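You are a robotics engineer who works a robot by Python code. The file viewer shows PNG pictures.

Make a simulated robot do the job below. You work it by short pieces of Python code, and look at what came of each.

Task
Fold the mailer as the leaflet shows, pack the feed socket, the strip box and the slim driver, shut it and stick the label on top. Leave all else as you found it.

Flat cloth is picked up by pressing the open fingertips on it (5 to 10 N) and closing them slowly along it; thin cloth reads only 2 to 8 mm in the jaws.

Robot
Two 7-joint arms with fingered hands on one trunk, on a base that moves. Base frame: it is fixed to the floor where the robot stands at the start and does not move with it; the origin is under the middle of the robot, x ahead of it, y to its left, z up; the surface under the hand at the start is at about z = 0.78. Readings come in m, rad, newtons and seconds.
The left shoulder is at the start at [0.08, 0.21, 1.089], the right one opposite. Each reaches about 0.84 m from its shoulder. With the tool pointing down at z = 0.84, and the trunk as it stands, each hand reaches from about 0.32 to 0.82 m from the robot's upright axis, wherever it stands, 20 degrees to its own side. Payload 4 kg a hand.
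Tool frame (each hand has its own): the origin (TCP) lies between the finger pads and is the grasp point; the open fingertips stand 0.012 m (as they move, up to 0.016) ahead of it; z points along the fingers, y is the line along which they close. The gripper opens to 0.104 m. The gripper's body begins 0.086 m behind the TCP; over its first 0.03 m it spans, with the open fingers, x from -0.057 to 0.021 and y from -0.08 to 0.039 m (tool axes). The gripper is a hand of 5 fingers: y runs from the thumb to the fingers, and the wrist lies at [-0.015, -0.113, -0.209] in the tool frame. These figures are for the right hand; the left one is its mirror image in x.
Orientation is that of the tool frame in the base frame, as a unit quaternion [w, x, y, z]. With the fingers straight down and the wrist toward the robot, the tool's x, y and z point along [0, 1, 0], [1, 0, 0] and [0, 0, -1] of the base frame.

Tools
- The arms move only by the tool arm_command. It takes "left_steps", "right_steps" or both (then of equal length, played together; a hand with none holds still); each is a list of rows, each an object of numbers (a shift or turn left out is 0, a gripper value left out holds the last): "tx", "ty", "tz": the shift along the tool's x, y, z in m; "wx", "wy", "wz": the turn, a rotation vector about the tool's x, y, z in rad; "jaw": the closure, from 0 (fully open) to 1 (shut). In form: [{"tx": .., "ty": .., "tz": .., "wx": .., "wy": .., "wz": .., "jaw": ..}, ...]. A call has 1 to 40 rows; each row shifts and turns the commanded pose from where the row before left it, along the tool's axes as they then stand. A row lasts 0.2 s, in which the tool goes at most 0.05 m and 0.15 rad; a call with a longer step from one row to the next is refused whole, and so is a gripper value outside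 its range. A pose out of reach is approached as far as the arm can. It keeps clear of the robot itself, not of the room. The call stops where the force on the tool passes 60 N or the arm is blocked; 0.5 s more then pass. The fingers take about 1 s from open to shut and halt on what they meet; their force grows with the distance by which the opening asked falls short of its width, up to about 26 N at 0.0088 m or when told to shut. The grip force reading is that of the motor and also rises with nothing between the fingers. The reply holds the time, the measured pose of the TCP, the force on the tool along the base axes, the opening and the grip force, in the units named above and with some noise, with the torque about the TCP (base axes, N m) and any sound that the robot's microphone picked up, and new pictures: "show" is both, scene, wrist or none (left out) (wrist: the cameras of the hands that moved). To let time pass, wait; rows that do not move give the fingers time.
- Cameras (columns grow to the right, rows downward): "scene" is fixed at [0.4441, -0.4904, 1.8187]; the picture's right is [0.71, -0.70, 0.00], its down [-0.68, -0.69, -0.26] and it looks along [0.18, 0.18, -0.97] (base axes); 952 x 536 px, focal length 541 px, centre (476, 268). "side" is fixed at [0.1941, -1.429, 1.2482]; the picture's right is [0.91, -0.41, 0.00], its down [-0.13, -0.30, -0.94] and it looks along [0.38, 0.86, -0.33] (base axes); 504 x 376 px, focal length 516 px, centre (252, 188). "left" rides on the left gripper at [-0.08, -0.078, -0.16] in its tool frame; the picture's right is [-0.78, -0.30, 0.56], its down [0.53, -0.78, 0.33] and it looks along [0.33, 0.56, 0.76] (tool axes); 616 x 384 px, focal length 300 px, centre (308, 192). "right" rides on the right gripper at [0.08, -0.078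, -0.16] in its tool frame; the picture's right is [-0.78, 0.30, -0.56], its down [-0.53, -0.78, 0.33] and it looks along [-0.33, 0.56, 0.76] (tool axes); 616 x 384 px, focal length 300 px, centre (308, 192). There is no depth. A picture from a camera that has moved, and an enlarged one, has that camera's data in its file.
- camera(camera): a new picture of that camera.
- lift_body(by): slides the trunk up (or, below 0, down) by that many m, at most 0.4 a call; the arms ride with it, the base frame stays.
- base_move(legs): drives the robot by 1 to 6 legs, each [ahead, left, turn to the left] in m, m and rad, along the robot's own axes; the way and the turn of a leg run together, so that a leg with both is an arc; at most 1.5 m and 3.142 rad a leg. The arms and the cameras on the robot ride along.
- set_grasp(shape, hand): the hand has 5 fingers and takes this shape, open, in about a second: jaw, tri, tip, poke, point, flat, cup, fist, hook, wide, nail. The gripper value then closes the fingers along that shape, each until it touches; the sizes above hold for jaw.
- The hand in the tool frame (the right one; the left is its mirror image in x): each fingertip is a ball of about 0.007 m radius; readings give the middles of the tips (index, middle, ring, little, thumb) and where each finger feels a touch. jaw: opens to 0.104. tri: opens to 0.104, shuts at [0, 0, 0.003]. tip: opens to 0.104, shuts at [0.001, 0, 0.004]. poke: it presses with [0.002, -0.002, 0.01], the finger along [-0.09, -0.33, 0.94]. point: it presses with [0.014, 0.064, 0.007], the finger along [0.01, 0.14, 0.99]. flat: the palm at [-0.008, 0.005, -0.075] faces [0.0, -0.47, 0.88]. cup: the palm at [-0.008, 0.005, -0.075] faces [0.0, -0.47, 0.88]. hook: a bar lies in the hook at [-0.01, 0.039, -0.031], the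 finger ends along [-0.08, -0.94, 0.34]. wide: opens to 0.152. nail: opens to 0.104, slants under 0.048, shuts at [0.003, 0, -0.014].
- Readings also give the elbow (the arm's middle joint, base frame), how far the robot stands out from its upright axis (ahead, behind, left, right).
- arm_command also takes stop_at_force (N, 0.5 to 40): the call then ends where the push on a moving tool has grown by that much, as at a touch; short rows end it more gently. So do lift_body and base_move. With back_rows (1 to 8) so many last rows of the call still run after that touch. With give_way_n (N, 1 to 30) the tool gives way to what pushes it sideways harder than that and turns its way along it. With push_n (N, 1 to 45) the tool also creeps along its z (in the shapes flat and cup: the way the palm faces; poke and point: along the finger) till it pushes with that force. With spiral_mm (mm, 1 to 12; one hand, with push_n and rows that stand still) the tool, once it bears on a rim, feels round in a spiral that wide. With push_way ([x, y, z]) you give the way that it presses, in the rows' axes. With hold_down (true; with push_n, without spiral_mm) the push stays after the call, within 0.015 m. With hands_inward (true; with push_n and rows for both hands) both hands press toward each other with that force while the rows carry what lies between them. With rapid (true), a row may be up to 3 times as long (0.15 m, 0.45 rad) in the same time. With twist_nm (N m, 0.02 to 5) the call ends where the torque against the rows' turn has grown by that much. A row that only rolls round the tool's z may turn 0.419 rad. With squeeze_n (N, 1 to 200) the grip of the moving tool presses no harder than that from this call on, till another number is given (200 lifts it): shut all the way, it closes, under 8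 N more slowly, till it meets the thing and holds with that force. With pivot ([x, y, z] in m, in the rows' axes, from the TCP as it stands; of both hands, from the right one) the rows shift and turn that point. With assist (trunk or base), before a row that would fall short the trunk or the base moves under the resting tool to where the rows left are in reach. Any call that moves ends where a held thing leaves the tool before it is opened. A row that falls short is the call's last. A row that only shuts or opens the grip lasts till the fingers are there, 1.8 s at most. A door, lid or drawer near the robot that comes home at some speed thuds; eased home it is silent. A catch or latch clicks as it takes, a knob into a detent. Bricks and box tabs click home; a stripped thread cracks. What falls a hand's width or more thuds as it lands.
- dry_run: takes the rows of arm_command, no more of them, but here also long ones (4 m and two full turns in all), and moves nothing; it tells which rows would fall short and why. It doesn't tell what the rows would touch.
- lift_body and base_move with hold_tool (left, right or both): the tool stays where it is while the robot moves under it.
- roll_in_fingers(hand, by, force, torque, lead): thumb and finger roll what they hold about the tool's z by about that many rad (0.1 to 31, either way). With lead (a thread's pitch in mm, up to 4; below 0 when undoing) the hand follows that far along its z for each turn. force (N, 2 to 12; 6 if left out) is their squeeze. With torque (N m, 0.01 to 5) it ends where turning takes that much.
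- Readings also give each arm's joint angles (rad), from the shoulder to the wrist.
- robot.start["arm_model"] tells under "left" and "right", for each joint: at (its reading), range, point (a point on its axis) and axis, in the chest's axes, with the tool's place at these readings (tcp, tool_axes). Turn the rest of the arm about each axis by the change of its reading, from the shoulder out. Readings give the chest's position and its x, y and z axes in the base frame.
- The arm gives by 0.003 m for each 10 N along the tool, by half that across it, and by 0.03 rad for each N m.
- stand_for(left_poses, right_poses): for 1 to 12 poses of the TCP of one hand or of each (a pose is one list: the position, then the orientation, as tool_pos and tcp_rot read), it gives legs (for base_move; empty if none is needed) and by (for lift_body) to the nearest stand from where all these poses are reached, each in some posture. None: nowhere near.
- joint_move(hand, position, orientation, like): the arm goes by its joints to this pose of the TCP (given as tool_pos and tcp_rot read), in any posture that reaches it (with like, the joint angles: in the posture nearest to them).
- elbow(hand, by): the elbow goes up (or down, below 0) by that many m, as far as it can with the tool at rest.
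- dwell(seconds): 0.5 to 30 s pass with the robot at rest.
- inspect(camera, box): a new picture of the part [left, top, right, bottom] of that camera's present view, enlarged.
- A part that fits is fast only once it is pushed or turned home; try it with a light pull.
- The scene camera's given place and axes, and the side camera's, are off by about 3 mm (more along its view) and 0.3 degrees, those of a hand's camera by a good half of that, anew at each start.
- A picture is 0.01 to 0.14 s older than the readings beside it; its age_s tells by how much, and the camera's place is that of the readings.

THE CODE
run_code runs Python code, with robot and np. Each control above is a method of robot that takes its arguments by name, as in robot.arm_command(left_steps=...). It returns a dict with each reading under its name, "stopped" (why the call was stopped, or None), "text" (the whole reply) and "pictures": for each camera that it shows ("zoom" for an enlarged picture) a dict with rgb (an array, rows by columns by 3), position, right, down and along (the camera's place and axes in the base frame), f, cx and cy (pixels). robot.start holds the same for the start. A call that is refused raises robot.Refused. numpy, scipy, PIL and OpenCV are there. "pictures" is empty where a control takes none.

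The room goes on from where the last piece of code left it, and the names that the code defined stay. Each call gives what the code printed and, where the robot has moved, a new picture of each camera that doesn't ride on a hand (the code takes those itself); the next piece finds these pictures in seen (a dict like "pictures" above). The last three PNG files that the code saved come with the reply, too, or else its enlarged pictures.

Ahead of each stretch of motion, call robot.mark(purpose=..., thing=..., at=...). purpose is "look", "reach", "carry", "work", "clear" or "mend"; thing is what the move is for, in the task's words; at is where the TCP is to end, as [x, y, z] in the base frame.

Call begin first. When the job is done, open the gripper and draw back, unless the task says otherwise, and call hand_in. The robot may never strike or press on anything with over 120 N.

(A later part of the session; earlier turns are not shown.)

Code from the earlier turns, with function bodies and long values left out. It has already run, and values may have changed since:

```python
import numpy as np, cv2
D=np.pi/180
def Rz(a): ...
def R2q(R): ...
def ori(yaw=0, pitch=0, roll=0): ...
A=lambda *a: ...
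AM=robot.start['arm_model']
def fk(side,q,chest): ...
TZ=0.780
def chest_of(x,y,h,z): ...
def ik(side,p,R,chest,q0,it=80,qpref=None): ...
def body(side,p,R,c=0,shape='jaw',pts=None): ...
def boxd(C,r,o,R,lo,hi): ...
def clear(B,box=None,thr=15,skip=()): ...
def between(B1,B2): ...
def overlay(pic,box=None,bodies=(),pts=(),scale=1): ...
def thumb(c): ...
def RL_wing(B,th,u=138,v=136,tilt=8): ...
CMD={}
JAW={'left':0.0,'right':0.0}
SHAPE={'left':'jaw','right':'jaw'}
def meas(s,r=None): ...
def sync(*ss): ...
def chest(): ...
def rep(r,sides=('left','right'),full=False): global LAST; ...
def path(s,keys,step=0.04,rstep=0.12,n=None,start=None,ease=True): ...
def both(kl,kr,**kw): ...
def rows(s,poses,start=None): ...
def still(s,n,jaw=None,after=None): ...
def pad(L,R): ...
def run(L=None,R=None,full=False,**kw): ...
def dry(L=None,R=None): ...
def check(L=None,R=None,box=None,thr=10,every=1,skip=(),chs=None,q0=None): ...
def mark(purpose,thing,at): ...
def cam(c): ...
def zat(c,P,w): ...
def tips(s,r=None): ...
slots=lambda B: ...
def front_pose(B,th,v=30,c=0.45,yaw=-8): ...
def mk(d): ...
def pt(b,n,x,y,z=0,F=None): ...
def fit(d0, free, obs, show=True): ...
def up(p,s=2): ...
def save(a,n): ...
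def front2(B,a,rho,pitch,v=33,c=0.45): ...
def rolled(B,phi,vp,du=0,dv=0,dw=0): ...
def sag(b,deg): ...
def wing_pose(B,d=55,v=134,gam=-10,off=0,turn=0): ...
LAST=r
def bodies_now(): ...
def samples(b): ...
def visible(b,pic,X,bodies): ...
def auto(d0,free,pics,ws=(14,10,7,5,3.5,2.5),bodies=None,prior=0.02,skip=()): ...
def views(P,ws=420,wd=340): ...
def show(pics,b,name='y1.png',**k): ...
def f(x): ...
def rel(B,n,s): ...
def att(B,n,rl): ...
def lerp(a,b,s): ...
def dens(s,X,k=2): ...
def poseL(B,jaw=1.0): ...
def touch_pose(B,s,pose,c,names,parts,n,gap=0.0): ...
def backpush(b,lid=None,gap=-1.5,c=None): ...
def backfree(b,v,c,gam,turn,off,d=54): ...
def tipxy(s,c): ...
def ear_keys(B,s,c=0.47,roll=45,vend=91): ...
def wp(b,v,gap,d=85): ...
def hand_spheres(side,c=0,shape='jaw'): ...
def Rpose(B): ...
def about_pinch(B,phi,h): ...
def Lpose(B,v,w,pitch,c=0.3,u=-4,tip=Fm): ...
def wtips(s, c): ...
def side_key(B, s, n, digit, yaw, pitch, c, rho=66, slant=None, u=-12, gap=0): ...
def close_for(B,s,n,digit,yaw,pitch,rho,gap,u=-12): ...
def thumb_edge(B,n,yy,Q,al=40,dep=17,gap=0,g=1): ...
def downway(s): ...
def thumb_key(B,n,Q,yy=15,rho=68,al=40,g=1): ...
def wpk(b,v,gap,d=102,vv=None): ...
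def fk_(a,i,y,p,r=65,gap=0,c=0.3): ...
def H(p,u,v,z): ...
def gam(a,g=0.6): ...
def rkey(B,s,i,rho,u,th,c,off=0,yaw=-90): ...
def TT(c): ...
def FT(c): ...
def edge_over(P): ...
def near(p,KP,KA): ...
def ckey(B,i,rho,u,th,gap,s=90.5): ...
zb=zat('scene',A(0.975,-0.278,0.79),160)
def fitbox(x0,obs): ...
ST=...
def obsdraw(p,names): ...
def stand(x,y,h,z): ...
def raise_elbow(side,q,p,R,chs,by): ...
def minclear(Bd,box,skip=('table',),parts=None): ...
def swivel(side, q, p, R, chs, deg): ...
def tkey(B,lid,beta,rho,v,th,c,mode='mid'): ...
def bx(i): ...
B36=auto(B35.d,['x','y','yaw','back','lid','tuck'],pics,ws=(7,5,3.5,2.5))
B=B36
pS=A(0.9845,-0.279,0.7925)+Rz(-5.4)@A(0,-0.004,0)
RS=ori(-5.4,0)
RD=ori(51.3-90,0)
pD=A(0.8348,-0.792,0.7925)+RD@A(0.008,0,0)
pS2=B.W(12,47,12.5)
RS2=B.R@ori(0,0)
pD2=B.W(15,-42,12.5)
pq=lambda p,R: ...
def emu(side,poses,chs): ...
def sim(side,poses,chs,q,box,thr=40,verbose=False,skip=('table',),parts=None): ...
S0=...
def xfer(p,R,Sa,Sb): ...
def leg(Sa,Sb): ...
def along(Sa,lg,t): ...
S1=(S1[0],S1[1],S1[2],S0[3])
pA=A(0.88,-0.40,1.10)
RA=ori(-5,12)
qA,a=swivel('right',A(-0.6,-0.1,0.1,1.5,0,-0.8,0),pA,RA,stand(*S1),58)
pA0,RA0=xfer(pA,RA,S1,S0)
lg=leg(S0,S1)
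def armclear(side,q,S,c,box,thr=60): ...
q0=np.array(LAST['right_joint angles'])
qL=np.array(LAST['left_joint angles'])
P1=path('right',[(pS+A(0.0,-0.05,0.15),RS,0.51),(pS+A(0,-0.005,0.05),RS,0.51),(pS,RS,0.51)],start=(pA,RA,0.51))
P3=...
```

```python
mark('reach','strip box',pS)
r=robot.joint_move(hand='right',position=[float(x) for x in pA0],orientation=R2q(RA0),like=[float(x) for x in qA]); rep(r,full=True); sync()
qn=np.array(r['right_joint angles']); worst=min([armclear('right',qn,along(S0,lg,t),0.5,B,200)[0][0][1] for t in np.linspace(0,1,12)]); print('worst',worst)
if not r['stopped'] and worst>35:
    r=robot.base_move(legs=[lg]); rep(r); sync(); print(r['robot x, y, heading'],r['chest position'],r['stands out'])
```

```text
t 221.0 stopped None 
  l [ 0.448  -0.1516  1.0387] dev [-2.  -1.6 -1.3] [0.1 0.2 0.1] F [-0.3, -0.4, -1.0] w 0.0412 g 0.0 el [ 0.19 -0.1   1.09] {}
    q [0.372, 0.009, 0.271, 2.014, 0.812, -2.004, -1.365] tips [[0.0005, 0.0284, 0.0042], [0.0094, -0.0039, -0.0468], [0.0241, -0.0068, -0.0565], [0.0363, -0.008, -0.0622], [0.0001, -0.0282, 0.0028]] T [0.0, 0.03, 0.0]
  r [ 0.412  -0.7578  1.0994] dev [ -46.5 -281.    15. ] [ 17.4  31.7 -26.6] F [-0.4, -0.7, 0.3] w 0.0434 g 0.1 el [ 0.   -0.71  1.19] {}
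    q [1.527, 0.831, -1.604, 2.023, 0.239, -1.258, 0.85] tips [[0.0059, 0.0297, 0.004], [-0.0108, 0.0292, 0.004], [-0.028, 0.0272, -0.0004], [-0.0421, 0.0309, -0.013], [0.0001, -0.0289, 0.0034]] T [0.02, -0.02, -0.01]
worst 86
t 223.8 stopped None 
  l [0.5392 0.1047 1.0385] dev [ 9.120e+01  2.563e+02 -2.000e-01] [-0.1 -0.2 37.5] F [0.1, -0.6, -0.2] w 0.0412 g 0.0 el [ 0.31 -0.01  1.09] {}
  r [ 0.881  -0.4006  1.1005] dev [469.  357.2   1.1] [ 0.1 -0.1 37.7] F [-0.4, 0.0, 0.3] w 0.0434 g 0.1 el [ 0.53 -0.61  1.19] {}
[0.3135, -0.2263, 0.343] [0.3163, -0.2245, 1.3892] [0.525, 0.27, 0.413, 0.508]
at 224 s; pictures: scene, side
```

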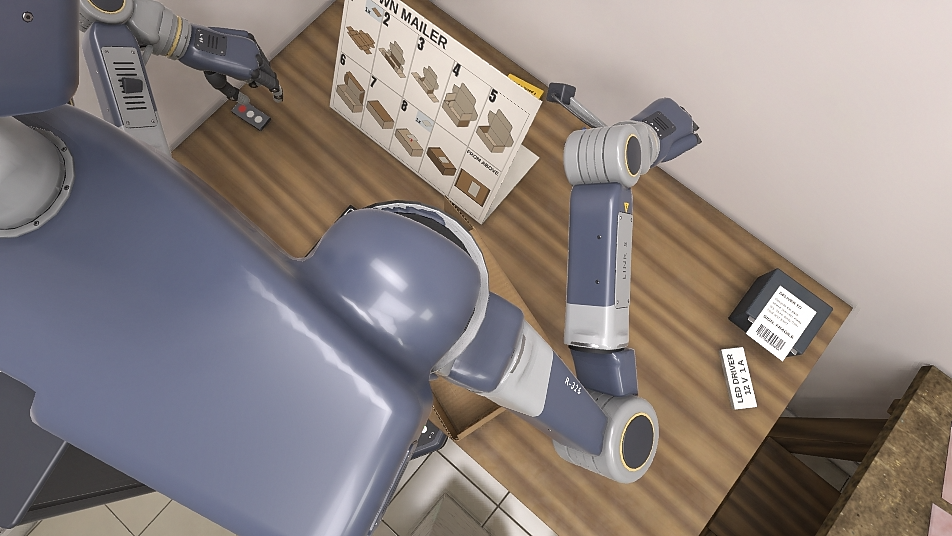

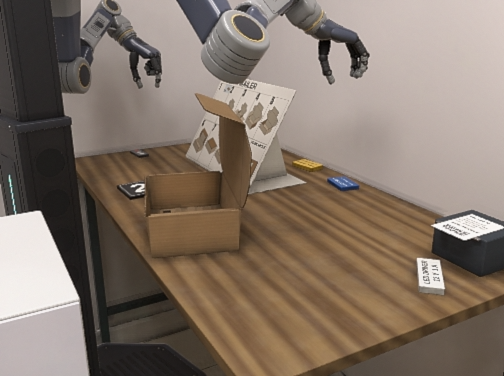

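```python
hv=pS+A(-0.004,-0.012,0.055)
R=path('right',[(pS+A(-0.012,-0.075,0.16),RS,0.55),(hv,RS,0.54)],step=0.04)
check(None,R,B,thr=40); dry(None,R)
q=sim('right',R,chest(),np.array(LAST['right_joint angles']),B,thr=60)
```

```text
n 9 hands (319, 'upper', 'upper', 0) q {'l': [0.37, 0.01, 0.27, 2.01, 0.81, -2.0, -1.37], 'r': [0.64, 0.75, -1.4, 0.83, 0.2, -0.73, 1.1]}
{'r fing-wall': '21@8[4-8]', 'r cam-leaf': '17@7[6-8]', 'r fore-leaf': '34@8[8-8]', 'r wrist-leaf': '31@8[8-8]'}
DRY every row is in reach
right fingertips at the last pose, as now bent (base frame): [[1.01, -0.292, 0.843], [1.008, -0.309, 0.843], [1.005, -0.326, 0.847], [1.007, -0.34, 0.86], [0.951, -0.293, 0.844]]
  n 9 err 0.0 margin 0.42 (0, 1) q [ 0.64  0.75 -1.4   0.83  0.2  -0.73  1.1 ] el [ 0.65 -0.47  1.17] [('cam-leaf', (17, 7)), ('fing-wall', (21, 8)), ('wrist-leaf', (31, 8)), ('fore-leaf', (34, 8)), ('palm-wall', (45, 8))]
at 224 s; pictures: scene, side
```

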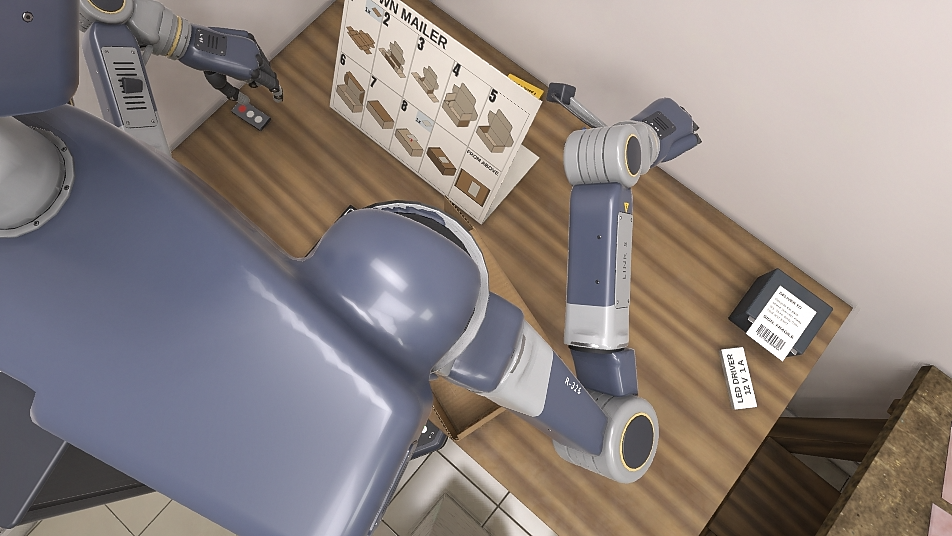

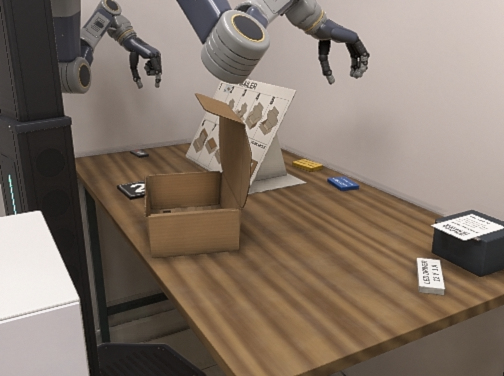

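```python
hv=pS+A(-0.003,-0.042,0.05)
R=path('right',[(pS+A(-0.015,-0.085,0.16),RS,0.55),(hv,RS,0.54)],step=0.04)
q=sim('right',R,chest(),np.array(LAST['right_joint angles']),B,thr=60)
mark('reach','strip box',pS)
r=run(None,R,full=True)
pr=cam('right')
cs=[A(ST[0],ST[1],TZ)+Rz(ST[2])@A(sx*ST[3]/2,sy*ST[4]/2,sz*ST[5]) for sx in(-1,1) for sy in(-1,1) for sz in(0,1)]
zr=zat('right',A(ST[0],ST[1],0.785),260)
save(overlay(pr,pts=cs,scale=2),'y1.png'); save(up(zr,2),'y2.png')
save(up(zat('side',A(0.98,-0.3,0.9),170),2),'y3.png')
```

```text
n 9 err 0.0 margin 0.41 (0, 1) q [ 0.73  0.74 -1.42  0.83  0.22 -0.69  1.04] el [ 0.64 -0.49  1.17] [('fing-wall', (22, 8)), ('cam-leaf', (23, 7)), ('palm-wall', (47, 8))]
t 226.0 stopped None ["right joints allow a turn about the tool's z of: [1.047, -0.349]"]
  l [0.539  0.1048 1.0385] dev [-0.2  0.1  0. ] [0. 0. 0.] F [-0.1, -0.2, 0.3] w 0.0412 g 0.1 el [ 0.31 -0.01  1.09] {}
    q [0.372, 0.007, 0.272, 2.018, 0.813, -2.005, -1.365] tips [[0.0005, 0.0284, 0.0042], [0.0094, -0.0039, -0.0468], [0.0241, -0.0068, -0.0565], [0.0363, -0.008, -0.0622], [0.0001, -0.0282, 0.0028]] T [0.0, -0.03, -0.03]
  r [ 0.9816 -0.3264  0.8414] dev [ 0.5 -1.4 -1.1] [-0.2  0.1 -0.2] F [0.2, 0.5, 0.2] w 0.0677 g 0.0 el [ 0.64 -0.49  1.16] {}
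    q [0.738, 0.744, -1.431, 0.845, 0.215, -0.7, 1.049] tips [[0.0063, 0.0421, 0.0045], [-0.0114, 0.0409, 0.0035], [-0.0283, 0.0424, 0.0002], [-0.0435, 0.0441, -0.0136], [0.0009, -0.0424, 0.0026]] T [-0.04, -0.02, -0.01]
at 226 s; pictures: scene, side, y1.png, y2.png, y3.png
```

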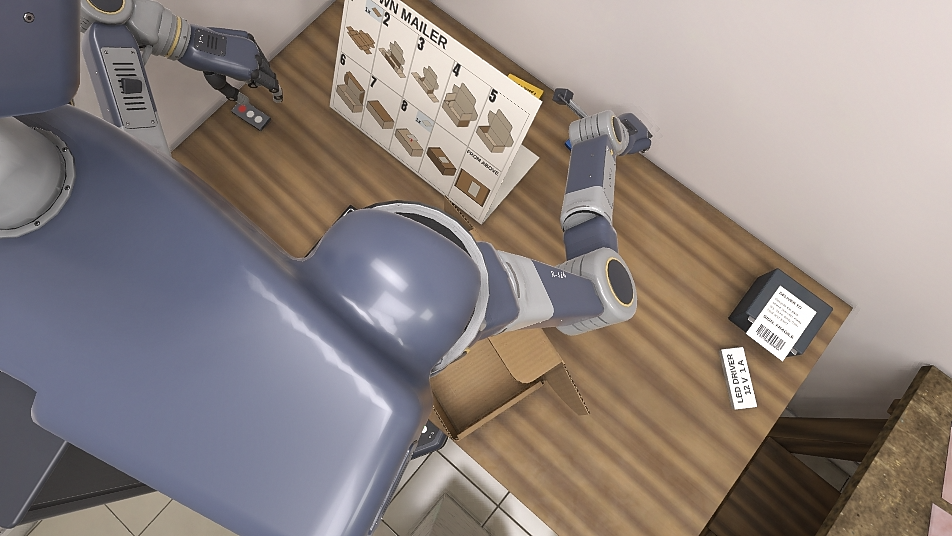

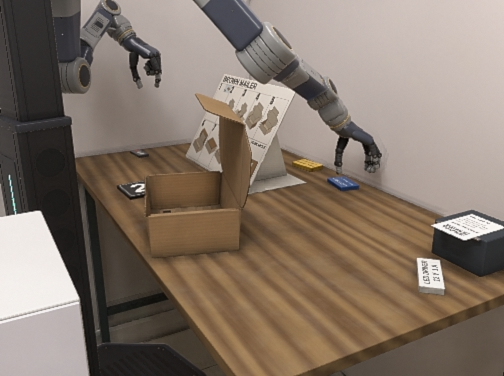

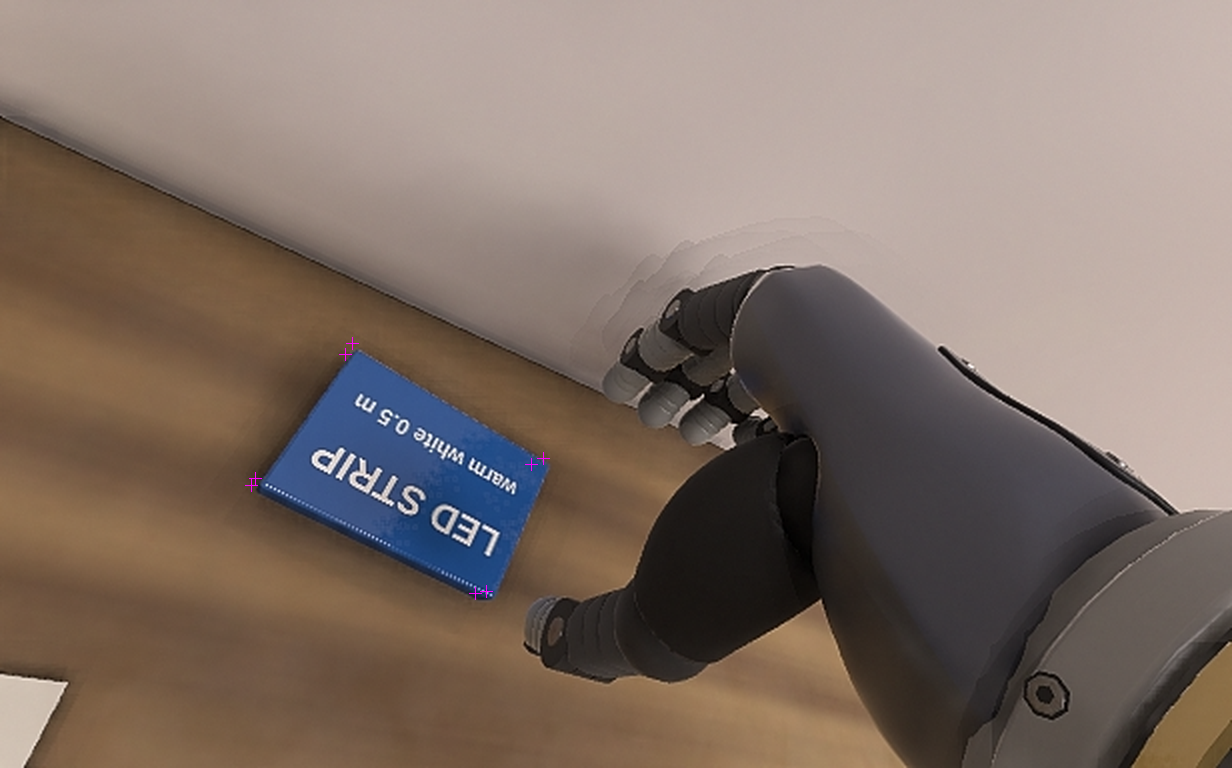

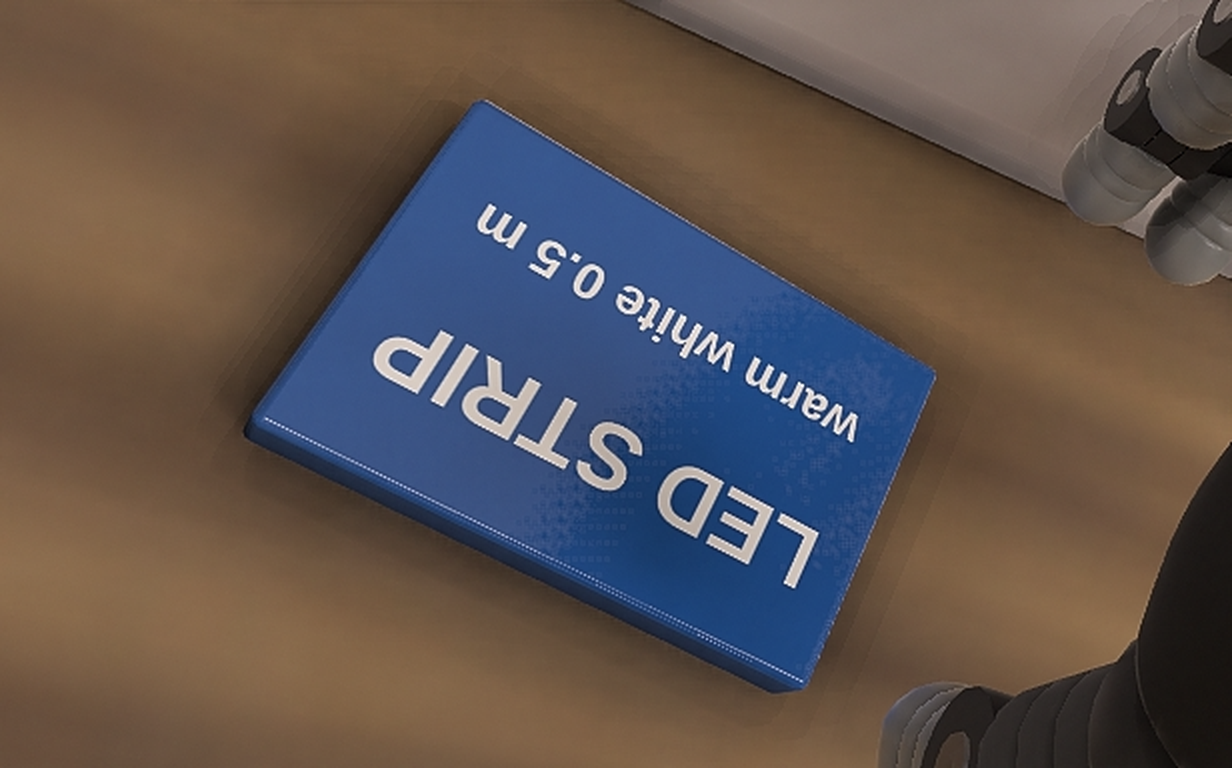

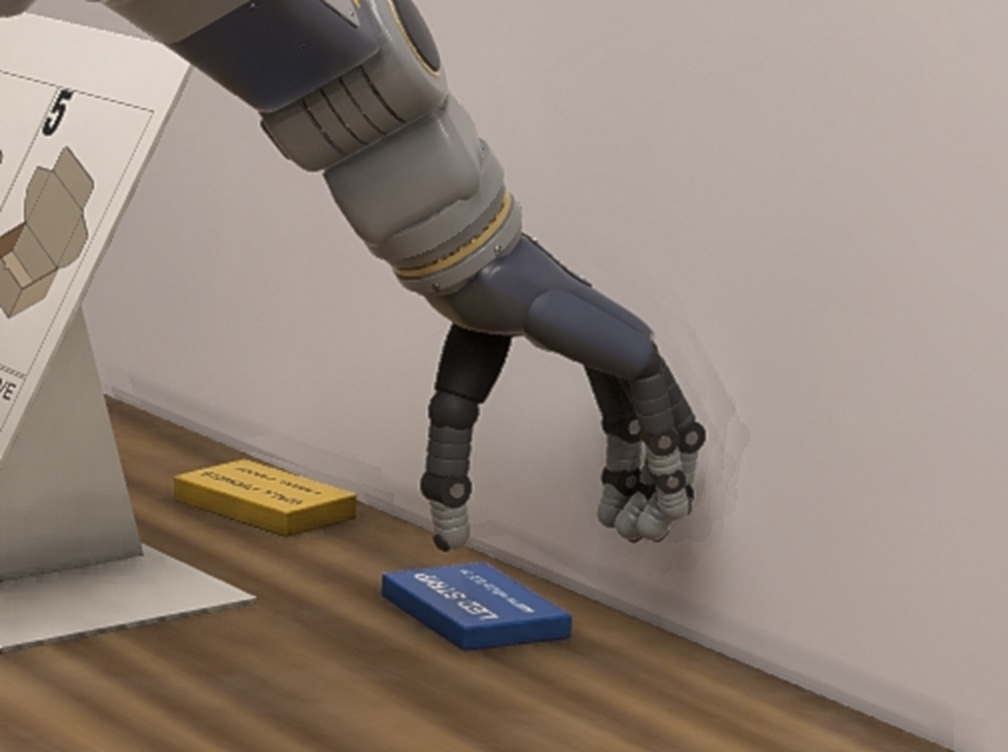

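```python
ST3=fitbox(ST,[(zr,s,u/2,v/2) for s,u,v in[((-1,1,1),251,417),((1,1,1),482,96),((1,-1,1),939,373),((-1,-1,1),805,690),((-1,1,0),242,436),((-1,-1,0),780,695)]])
cS=A(0.75*ST3[0]+0.25*0.9845,0.75*ST3[1]+0.25*-0.279,0); RS=ori(-5.4,0)
pS=cS+A(0,0,0.7905)+RS@A(0.001,0,0); print(pS)
R=path('right',[(pS+A(0,-0.012,0.03),RS,0.53),(pS+A(0,0,0.014),RS,0.53)],step=0.018)
q=sim('right',R+[(pS,RS,0.53)],chest(),np.array(LAST['right_joint angles']),B,thr=60)
r=run(None,R)
if not r['stopped']:
    r=run(None,path('right',[(pS,RS,0.53)],n=3,ease=False),stop_at_force=3.5,full=True)
save(up(cam('right'),2),'y1.png'); save(up(zat('side',A(0.98,-0.3,0.82),100),2),'y3.png')
```

```text
[ 0.9823 -0.2826 -5.5834  0.0564  0.086   0.0105] [0.2 0.1 0.1 0.2 0.3 0.2]
[ 0.98296294 -0.28072     0.7905    ]
  n 5 err 0.0001 margin 0.43 (4, 4) q [ 0.39  0.75 -1.35  0.46  0.2  -0.52  1.22] el [ 0.66 -0.42  1.17] [('fing-wall', (16, 3)), ('wrist-leaf', (18, 3)), ('fore-leaf', (22, 3)), ('cam-leaf', (32, 0)), ('cam-leafback', (33, 4)), ('palm-wall', (41, 3))]
t 227.3 stopped None ["right joints allow a turn about the tool's z of: [0.698, -0.349]"]
  l [0.5388 0.1049 1.0385] dev [-0.4  0.2  0. ] [0. 0. 0.] F [-0.4, -0.4, 0.0] w 0.0412 g 0.0 el [ 0.31 -0.01  1.09] {}
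  r [ 0.9824 -0.2812  0.805 ] dev [-0.6 -0.5  0.5] [-0.2  0.1 -0.4] F [0.7, 0.0, -0.4] w 0.0691 g 0.0 el [ 0.66 -0.44  1.16] {}
t 228.2 stopped None ["right joints allow a turn about the tool's z of: [0.524, -0.349]"]
  l [0.5401 0.1044 1.0379] dev [ 0.9 -0.3 -0.6] [0. 0. 0.] F [0.4, -0.6, 0.7] w 0.0412 g 0.2 el [ 0.31 -0.01  1.09] {}
    q [0.372, 0.007, 0.272, 2.018, 0.813, -2.005, -1.365] tips [[0.0005, 0.0284, 0.0042], [0.0094, -0.0039, -0.0468], [0.0241, -0.0068, -0.0565], [0.0363, -0.008, -0.0622], [0.0001, -0.0282, 0.0028]] T [-0.02, 0.01, -0.01]
  r [ 0.9833 -0.2813  0.7919] dev [ 0.3 -0.6  1.4] [-0.2 -0.1 -0.2] F [-0.4, 0.0, 2.1] w 0.0688 g 0.2 el [ 0.66 -0.42  1.17] {'right_touch': [None, [-0.0083, 0.0419, 0.0122], None, None, None]}
    q [0.403, 0.745, -1.337, 0.485, 0.171, -0.541, 1.218] tips [[0.0063, 0.0421, 0.0045], [-0.0104, 0.0414, 0.0038], [-0.0278, 0.0427, 0.0], [-0.0423, 0.0431, -0.0135], [0.0009, -0.0424, 0.0026]] T [-0.01, -0.09, 0.01]
at 228 s; pictures: scene, side, y1.png, y3.png
```

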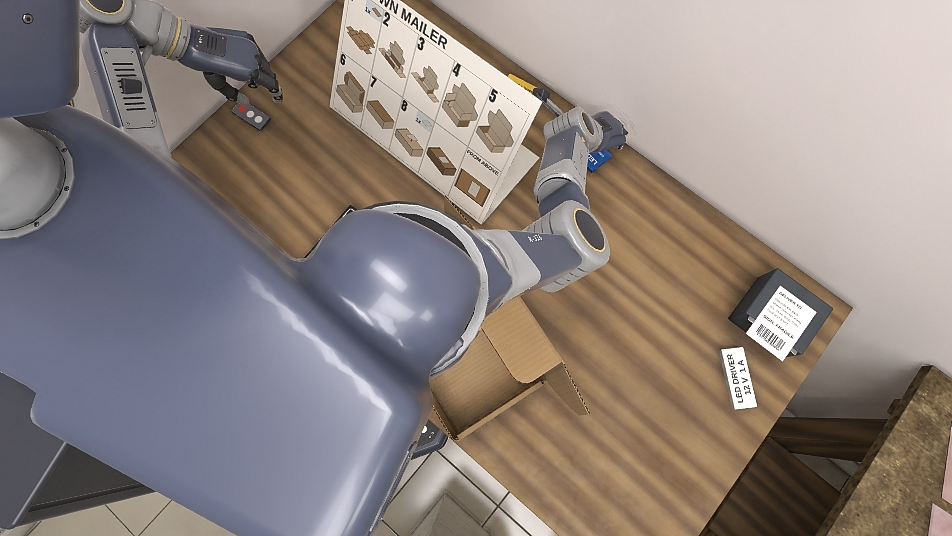

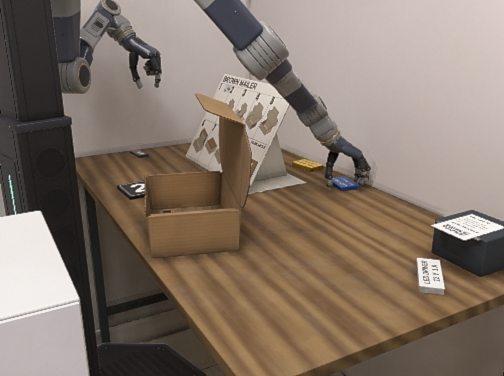

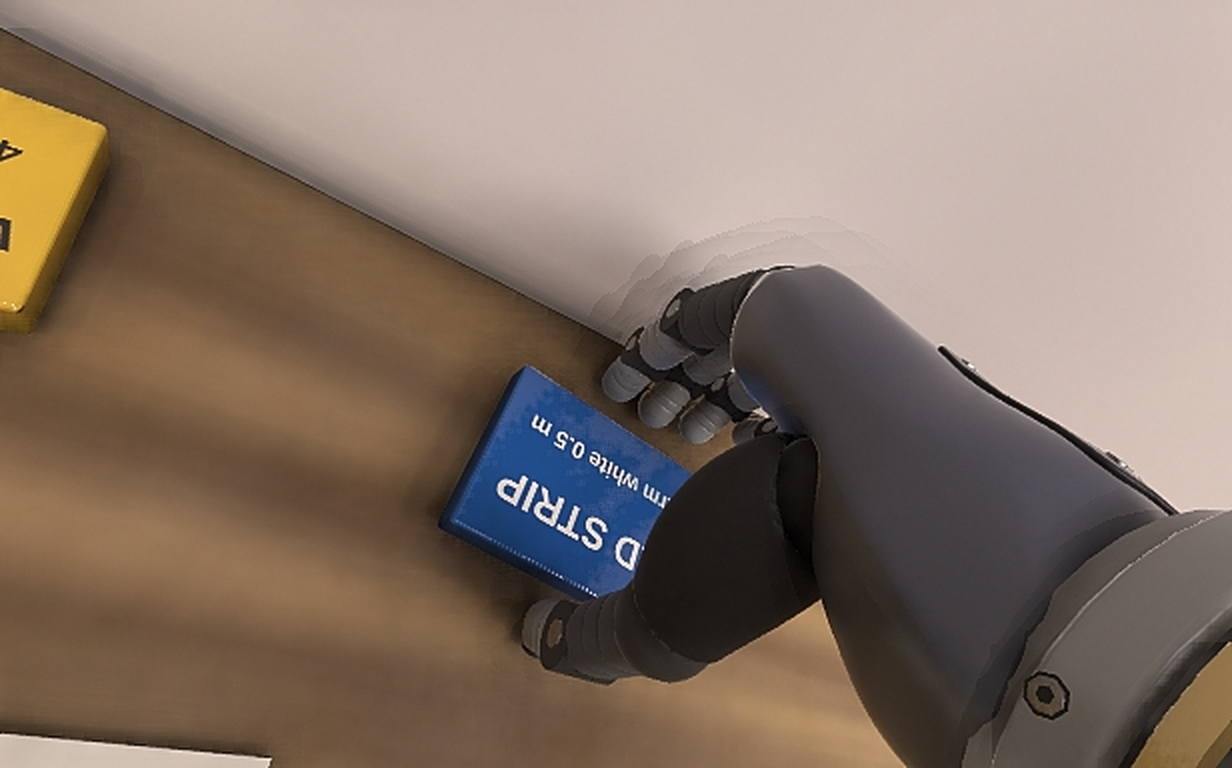

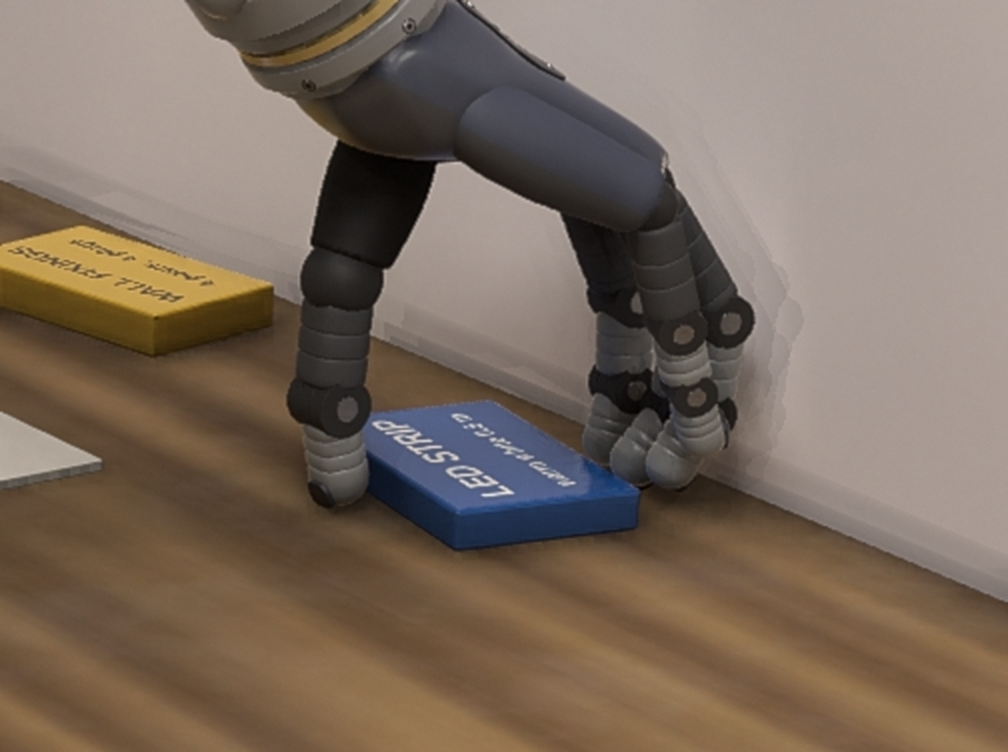

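```python
p0,R0c=CMD['right']; RSg=ori(-5.4,1.6); pg=p0+A(0,0,-0.0005)
mark('reach','strip box',pg)
r=run(None,[(pg,RSg,0.53),(pg,RSg,1.0),(pg,RSg,1.0)],squeeze_n=11,full=True)
if 0.045<r['right_gripper_width']<0.062:
    mark('carry','strip box',pS2)
    R=path('right',[(pg+A(0,-0.002,0.014),RSg,1.0),(pg+A(-0.003,-0.04,0.05),RSg,1.0)],step=0.014)
    r=run(None,R,full=True)
save(up(cam('right'),2),'y1.png'); save(up(zat('side',meas('right')[0],100),2),'y3.png')
```

```text
t 230.0 stopped None ["right joints allow a turn about the tool's z of: [0.524, -0.349]"]
  l [0.5397 0.1045 1.0378] dev [ 0.5 -0.2 -0.7] [0. 0. 0.] F [-1.6, 0.3, 1.0] w 0.0412 g 0.0 el [ 0.31 -0.01  1.09] {'left_mean force': [-0.23, 0.28, -0.22]}
    q [0.372, 0.009, 0.271, 2.014, 0.812, -2.005, -1.363] tips [[0.0005, 0.0284, 0.0042], [0.0094, -0.0039, -0.0468], [0.0241, -0.0068, -0.0565], [0.0363, -0.008, -0.0622], [0.0001, -0.0282, 0.0028]] T [0.01, 0.02, -0.03]
  r [ 0.9825 -0.2801  0.7924] dev [-0.5  0.6  2.4] [ 0.   0.5 -0.4] F [-2.4, -0.5, 6.6] w 0.0493 g 11.0 el [ 0.66 -0.43  1.16] {'right_mean force': [-1.88, -0.56, 5.73], 'right_touch': [[0.006, 0.0229, 0.0045], [-0.0108, 0.0232, 0.0033], [-0.0284, 0.0226, 0.0003], None, [0.0009, -0.0366, 0.0063]]}
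    q [0.412, 0.735, -1.344, 0.501, 0.124, -0.539, 1.262] tips [[0.0049, 0.0277, 0.0047], [-0.011, 0.0282, 0.0026], [-0.0285, 0.0283, -0.0003], [-0.0433, 0.0434, -0.0135], [-0.0002, -0.0377, 0.0028]] T [0.05, 0.3, 0.05]
t 231.6 stopped None ["right joints allow a turn about the tool's z of: [1.047, -0.349]"]
  l [0.5404 0.1039 1.038 ] dev [ 1.2 -0.8 -0.5] [0. 0. 0.] F [-0.4, 0.1, -0.1] w 0.0412 g 0.0 el [ 0.31 -0.01  1.09] {}
    q [0.372, 0.007, 0.271, 2.016, 0.813, -2.005, -1.365] tips [[0.0005, 0.0284, 0.0042], [0.0094, -0.0039, -0.0468], [0.0241, -0.0068, -0.0565], [0.0363, -0.008, -0.0622], [0.0001, -0.0282, 0.0028]] T [-0.04, 0.01, -0.01]
  r [ 0.9793 -0.32    0.8404] dev [-0.7  0.7  0.4] [ 0.   0.1 -0.3] F [-0.2, 0.2, -0.6] w 0.0473 g 11.0 el [ 0.63 -0.49  1.16] {'right_touch': [[0.0059, 0.0233, 0.0045], [-0.0108, 0.0228, 0.0039], [-0.0269, 0.0229, -0.0003], None, [0.0001, -0.0328, 0.0032]]}
    q [0.738, 0.719, -1.429, 0.859, 0.141, -0.693, 1.103] tips [[0.0049, 0.0277, 0.0047], [-0.0112, 0.0279, 0.0038], [-0.0273, 0.0281, 0.0], [-0.0433, 0.0434, -0.0135], [0.0005, -0.038, 0.0029]] T [-0.02, 0.0, -0.03]
at 232 s; pictures: scene, side, y1.png, y3.png
```

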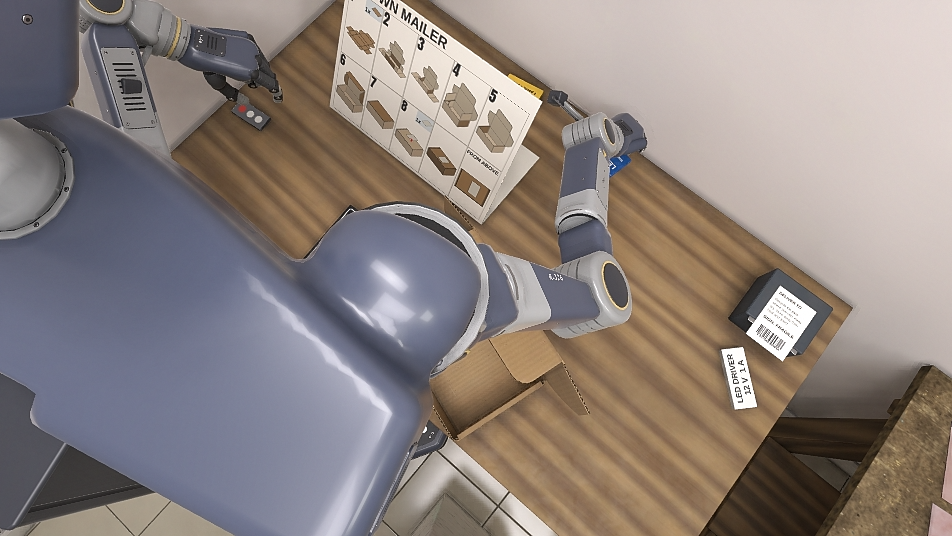

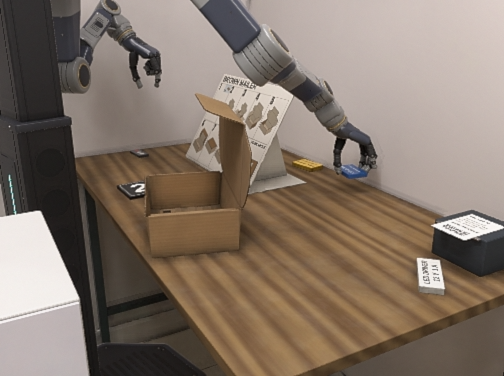

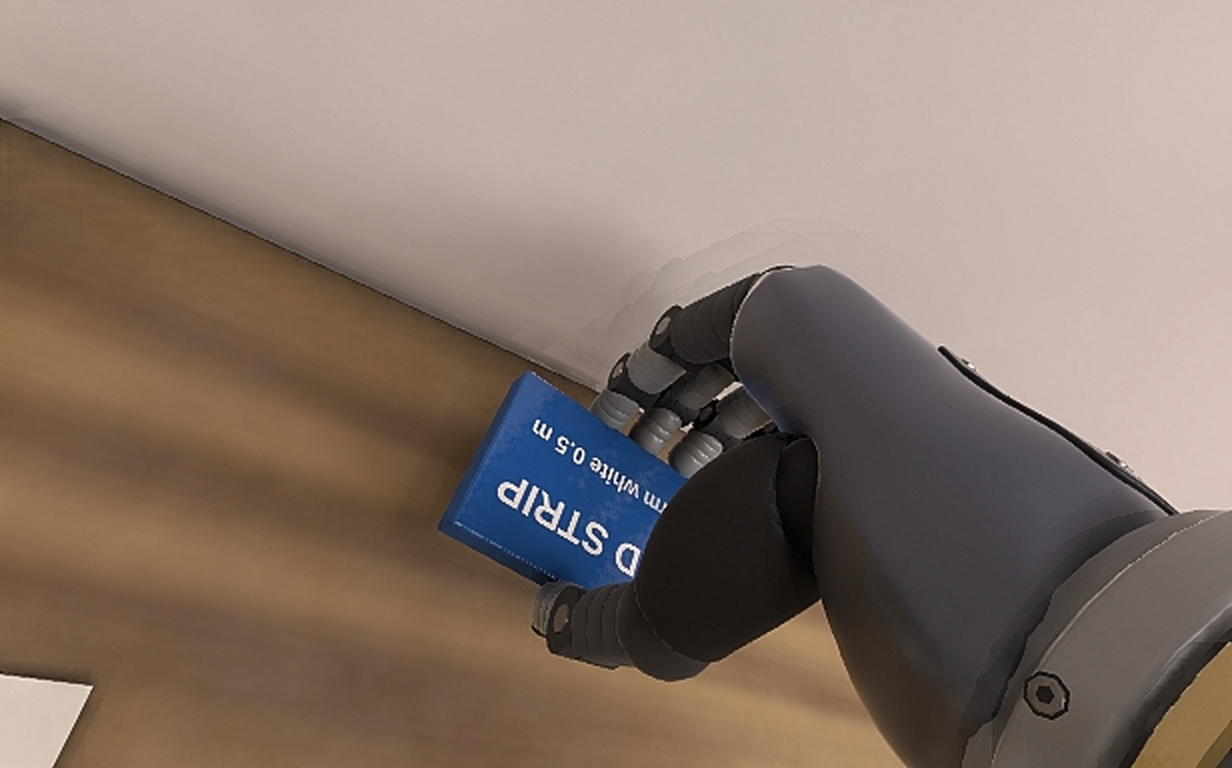

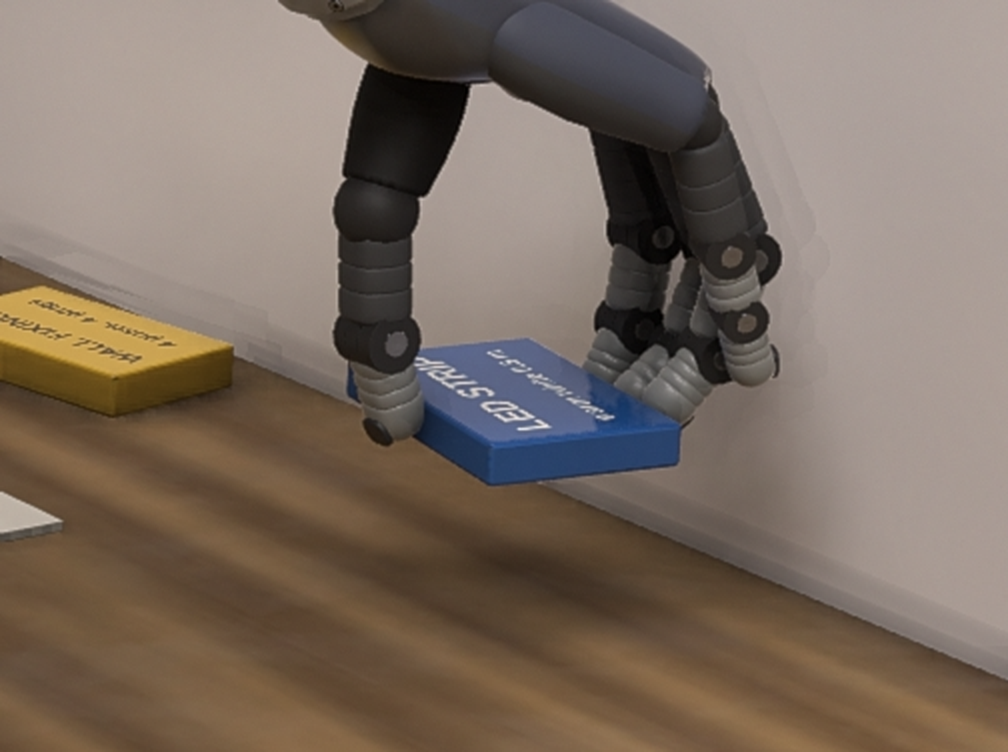

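```python
def Snow(): return (LAST['robot x, y, heading'][0],LAST['robot x, y, heading'][1],np.degrees(LAST['robot x, y, heading'][2]),chest()[1][2])
Sa=Snow(); S0=(0.07,-0.27,-17,Sa[3]); lg=leg(Sa,S0); print(lg)
pA=A(0.885,-0.43,1.02); RA=ori(-5,6)
R=path('right',[(A(0.955,-0.365,0.91),ori(-5,3),1.0),(pA,RA,1.0)],step=0.038)
q=sim('right',R,chest(),np.array(LAST['right_joint angles']),B,thr=60)
for t in np.linspace(0,1,9):
    S=along(Sa,lg,t); p,Rq,pts,_=fk('right',q,stand(*S)); C=np.array([p+Rq@A(x,y,0.005) for x in(-0.043,0,0.043) for y in(-0.033,0.023)])
    print(armclear('right',q,S,0.6,B,70),min(v.min() for v in B.dist(C,np.zeros(6)).values()).round(0))
```

```text
[-0.24856049290203458, -0.03860981656632129, -0.6397059728390361]
  n 8 err 0.0001 margin 0.26 (7, 1) q [ 1.61  0.77 -1.68  1.8   0.28 -1.07  0.74] el [ 0.5  -0.6   1.17] [('cam-leaf', (15, 1)), ('fing-wall', (48, 0)), ('palm-wall', (57, 0))]
([], array([ 0.88, -0.43,  1.02])) 237.0
([], array([ 0.84, -0.49,  1.02])) 208.0
([], array([ 0.79, -0.55,  1.02])) 171.0
([], array([ 0.73, -0.6 ,  1.02])) 126.0
([], array([ 0.67, -0.64,  1.02])) 84.0
([('thumb-wR', 51)], array([ 0.61, -0.68,  1.02])) 47.0
([], array([ 0.54, -0.72,  1.02])) 60.0
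([], array([ 0.47, -0.75,  1.02])) 121.0
([], array([ 0.4 , -0.78,  1.02])) 185.0
at 232 s; pictures: none, as the robot has not moved
```

```python
p0=CMD['right'][0]
R=path('right',[(p0+A(-0.004,-0.04,0.035),ori(-5,2),1.0),(A(0.94,-0.40,0.94),ori(-5,4),1.0),(pA,RA,1.0)],step=0.038)
q=sim('right',R,chest(),np.array(LAST['right_joint angles']),B,thr=60)
mark('carry','strip box',pS2)
r=run(None,R)
qn=np.array(r['right_joint angles']); worst=min([armclear('right',qn,along(Sa,lg,t),0.6,B,200)[0][0][1] for t in np.linspace(0,1,12)]); print('worst',worst)
if not r['stopped'] and worst>30:
    r=robot.base_move(legs=[lg]); rep(r,full=True); sync(); print(r['robot x, y, heading'])
pics=views(B.W(0,0,100),380,300)
B37=auto(B36.d,['x','y','yaw','back','lid','tuck'],pics,ws=(7,5,3.5,2.5)); show(pics,B37); B=B37
```

```text
n 8 err 0.0001 margin 0.26 (7, 1) q [ 1.61  0.77 -1.68  1.8   0.28 -1.07  0.74] el [ 0.5  -0.6   1.17] [('cam-leaf', (24, 0)), ('fing-wall', (44, 0)), ('palm-wall', (53, 0))]
t 233.8 stopped None ["right joints allow a turn about the tool's z of: [1.396, -3.491]"]
  l [0.5398 0.1034 1.0392] dev [ 0.6 -1.3  0.7] [0. 0. 0.] F [-0.3, -1.0, 0.1] w 0.0412 g 0.0 el [ 0.31 -0.01  1.09] {}
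  r [ 0.8847 -0.4304  1.0195] dev [-0.3 -0.4 -0.5] [ 0.2  0.4 -0.4] F [-0.4, 0.8, -0.6] w 0.0469 g 11.2 el [ 0.51 -0.61  1.18] {'right_touch': [[0.0057, 0.0238, 0.0031], [-0.0105, 0.0223, 0.0042], [-0.027, 0.0224, 0.0008], None, [-0.0016, -0.032, 0.0026]]}
worst 52
t 236.4 stopped None 
  l [ 0.4467 -0.142   1.0394] dev [ -92.5 -246.7    0.9] [  0.    0.1 -36.7] F [-0.1, -0.2, -0.3] w 0.0412 g 0.1 el [ 0.19 -0.1   1.09] {}
    q [0.372, 0.007, 0.271, 2.014, 0.812, -2.004, -1.365] tips [[0.0005, 0.0284, 0.0042], [0.0094, -0.0039, -0.0468], [0.0241, -0.0068, -0.0565], [0.0363, -0.008, -0.0622], [0.0001, -0.0282, 0.0028]] T [0.0, 0.0, -0.01]
  r [ 0.4044 -0.7758  1.0201] dev [-4.806e+02 -3.458e+02  1.000e-01] [ -0.    0.  -37.2] F [-0.1, 0.4, -0.8] w 0.0481 g 11.0 el [-0.   -0.69  1.18] {'right_touch': [[0.0057, 0.0228, 0.0039], [-0.0113, 0.0235, 0.0035], [-0.0271, 0.0229, 0.0001], None, [-0.0013, -0.0319, 0.003]]}
    q [1.607, 0.798, -1.712, 1.815, 0.281, -1.072, 0.789] tips [[0.0049, 0.0277, 0.0047], [-0.0112, 0.0279, 0.0038], [-0.0273, 0.0281, 0.0], [-0.0433, 0.0434, -0.0135], [-0.0011, -0.0381, 0.0032]] T [-0.01, -0.01, 0.02]
[0.0719, -0.2658, -0.299]
{'x': 0.5022, 'y': -0.393, 'yaw': -12.8, 'front': 87.0, 'back': 87.3, 'eBL': 91.3, 'eFL': 94.0, 'eBR': 91.5, 'eFR': 88.4, 'sL': 90, 'z': 0, 'rol': 0, 'pitch': 0, 'iL': 179, 'wL': 2.3, 'sR': 90, 'iR': 179, 'lid': -2.5, 'tuck': 74.2, 'wR': -0.7} inl 0.89 n 554
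at 236 s; pictures: scene, side, y1.png
```

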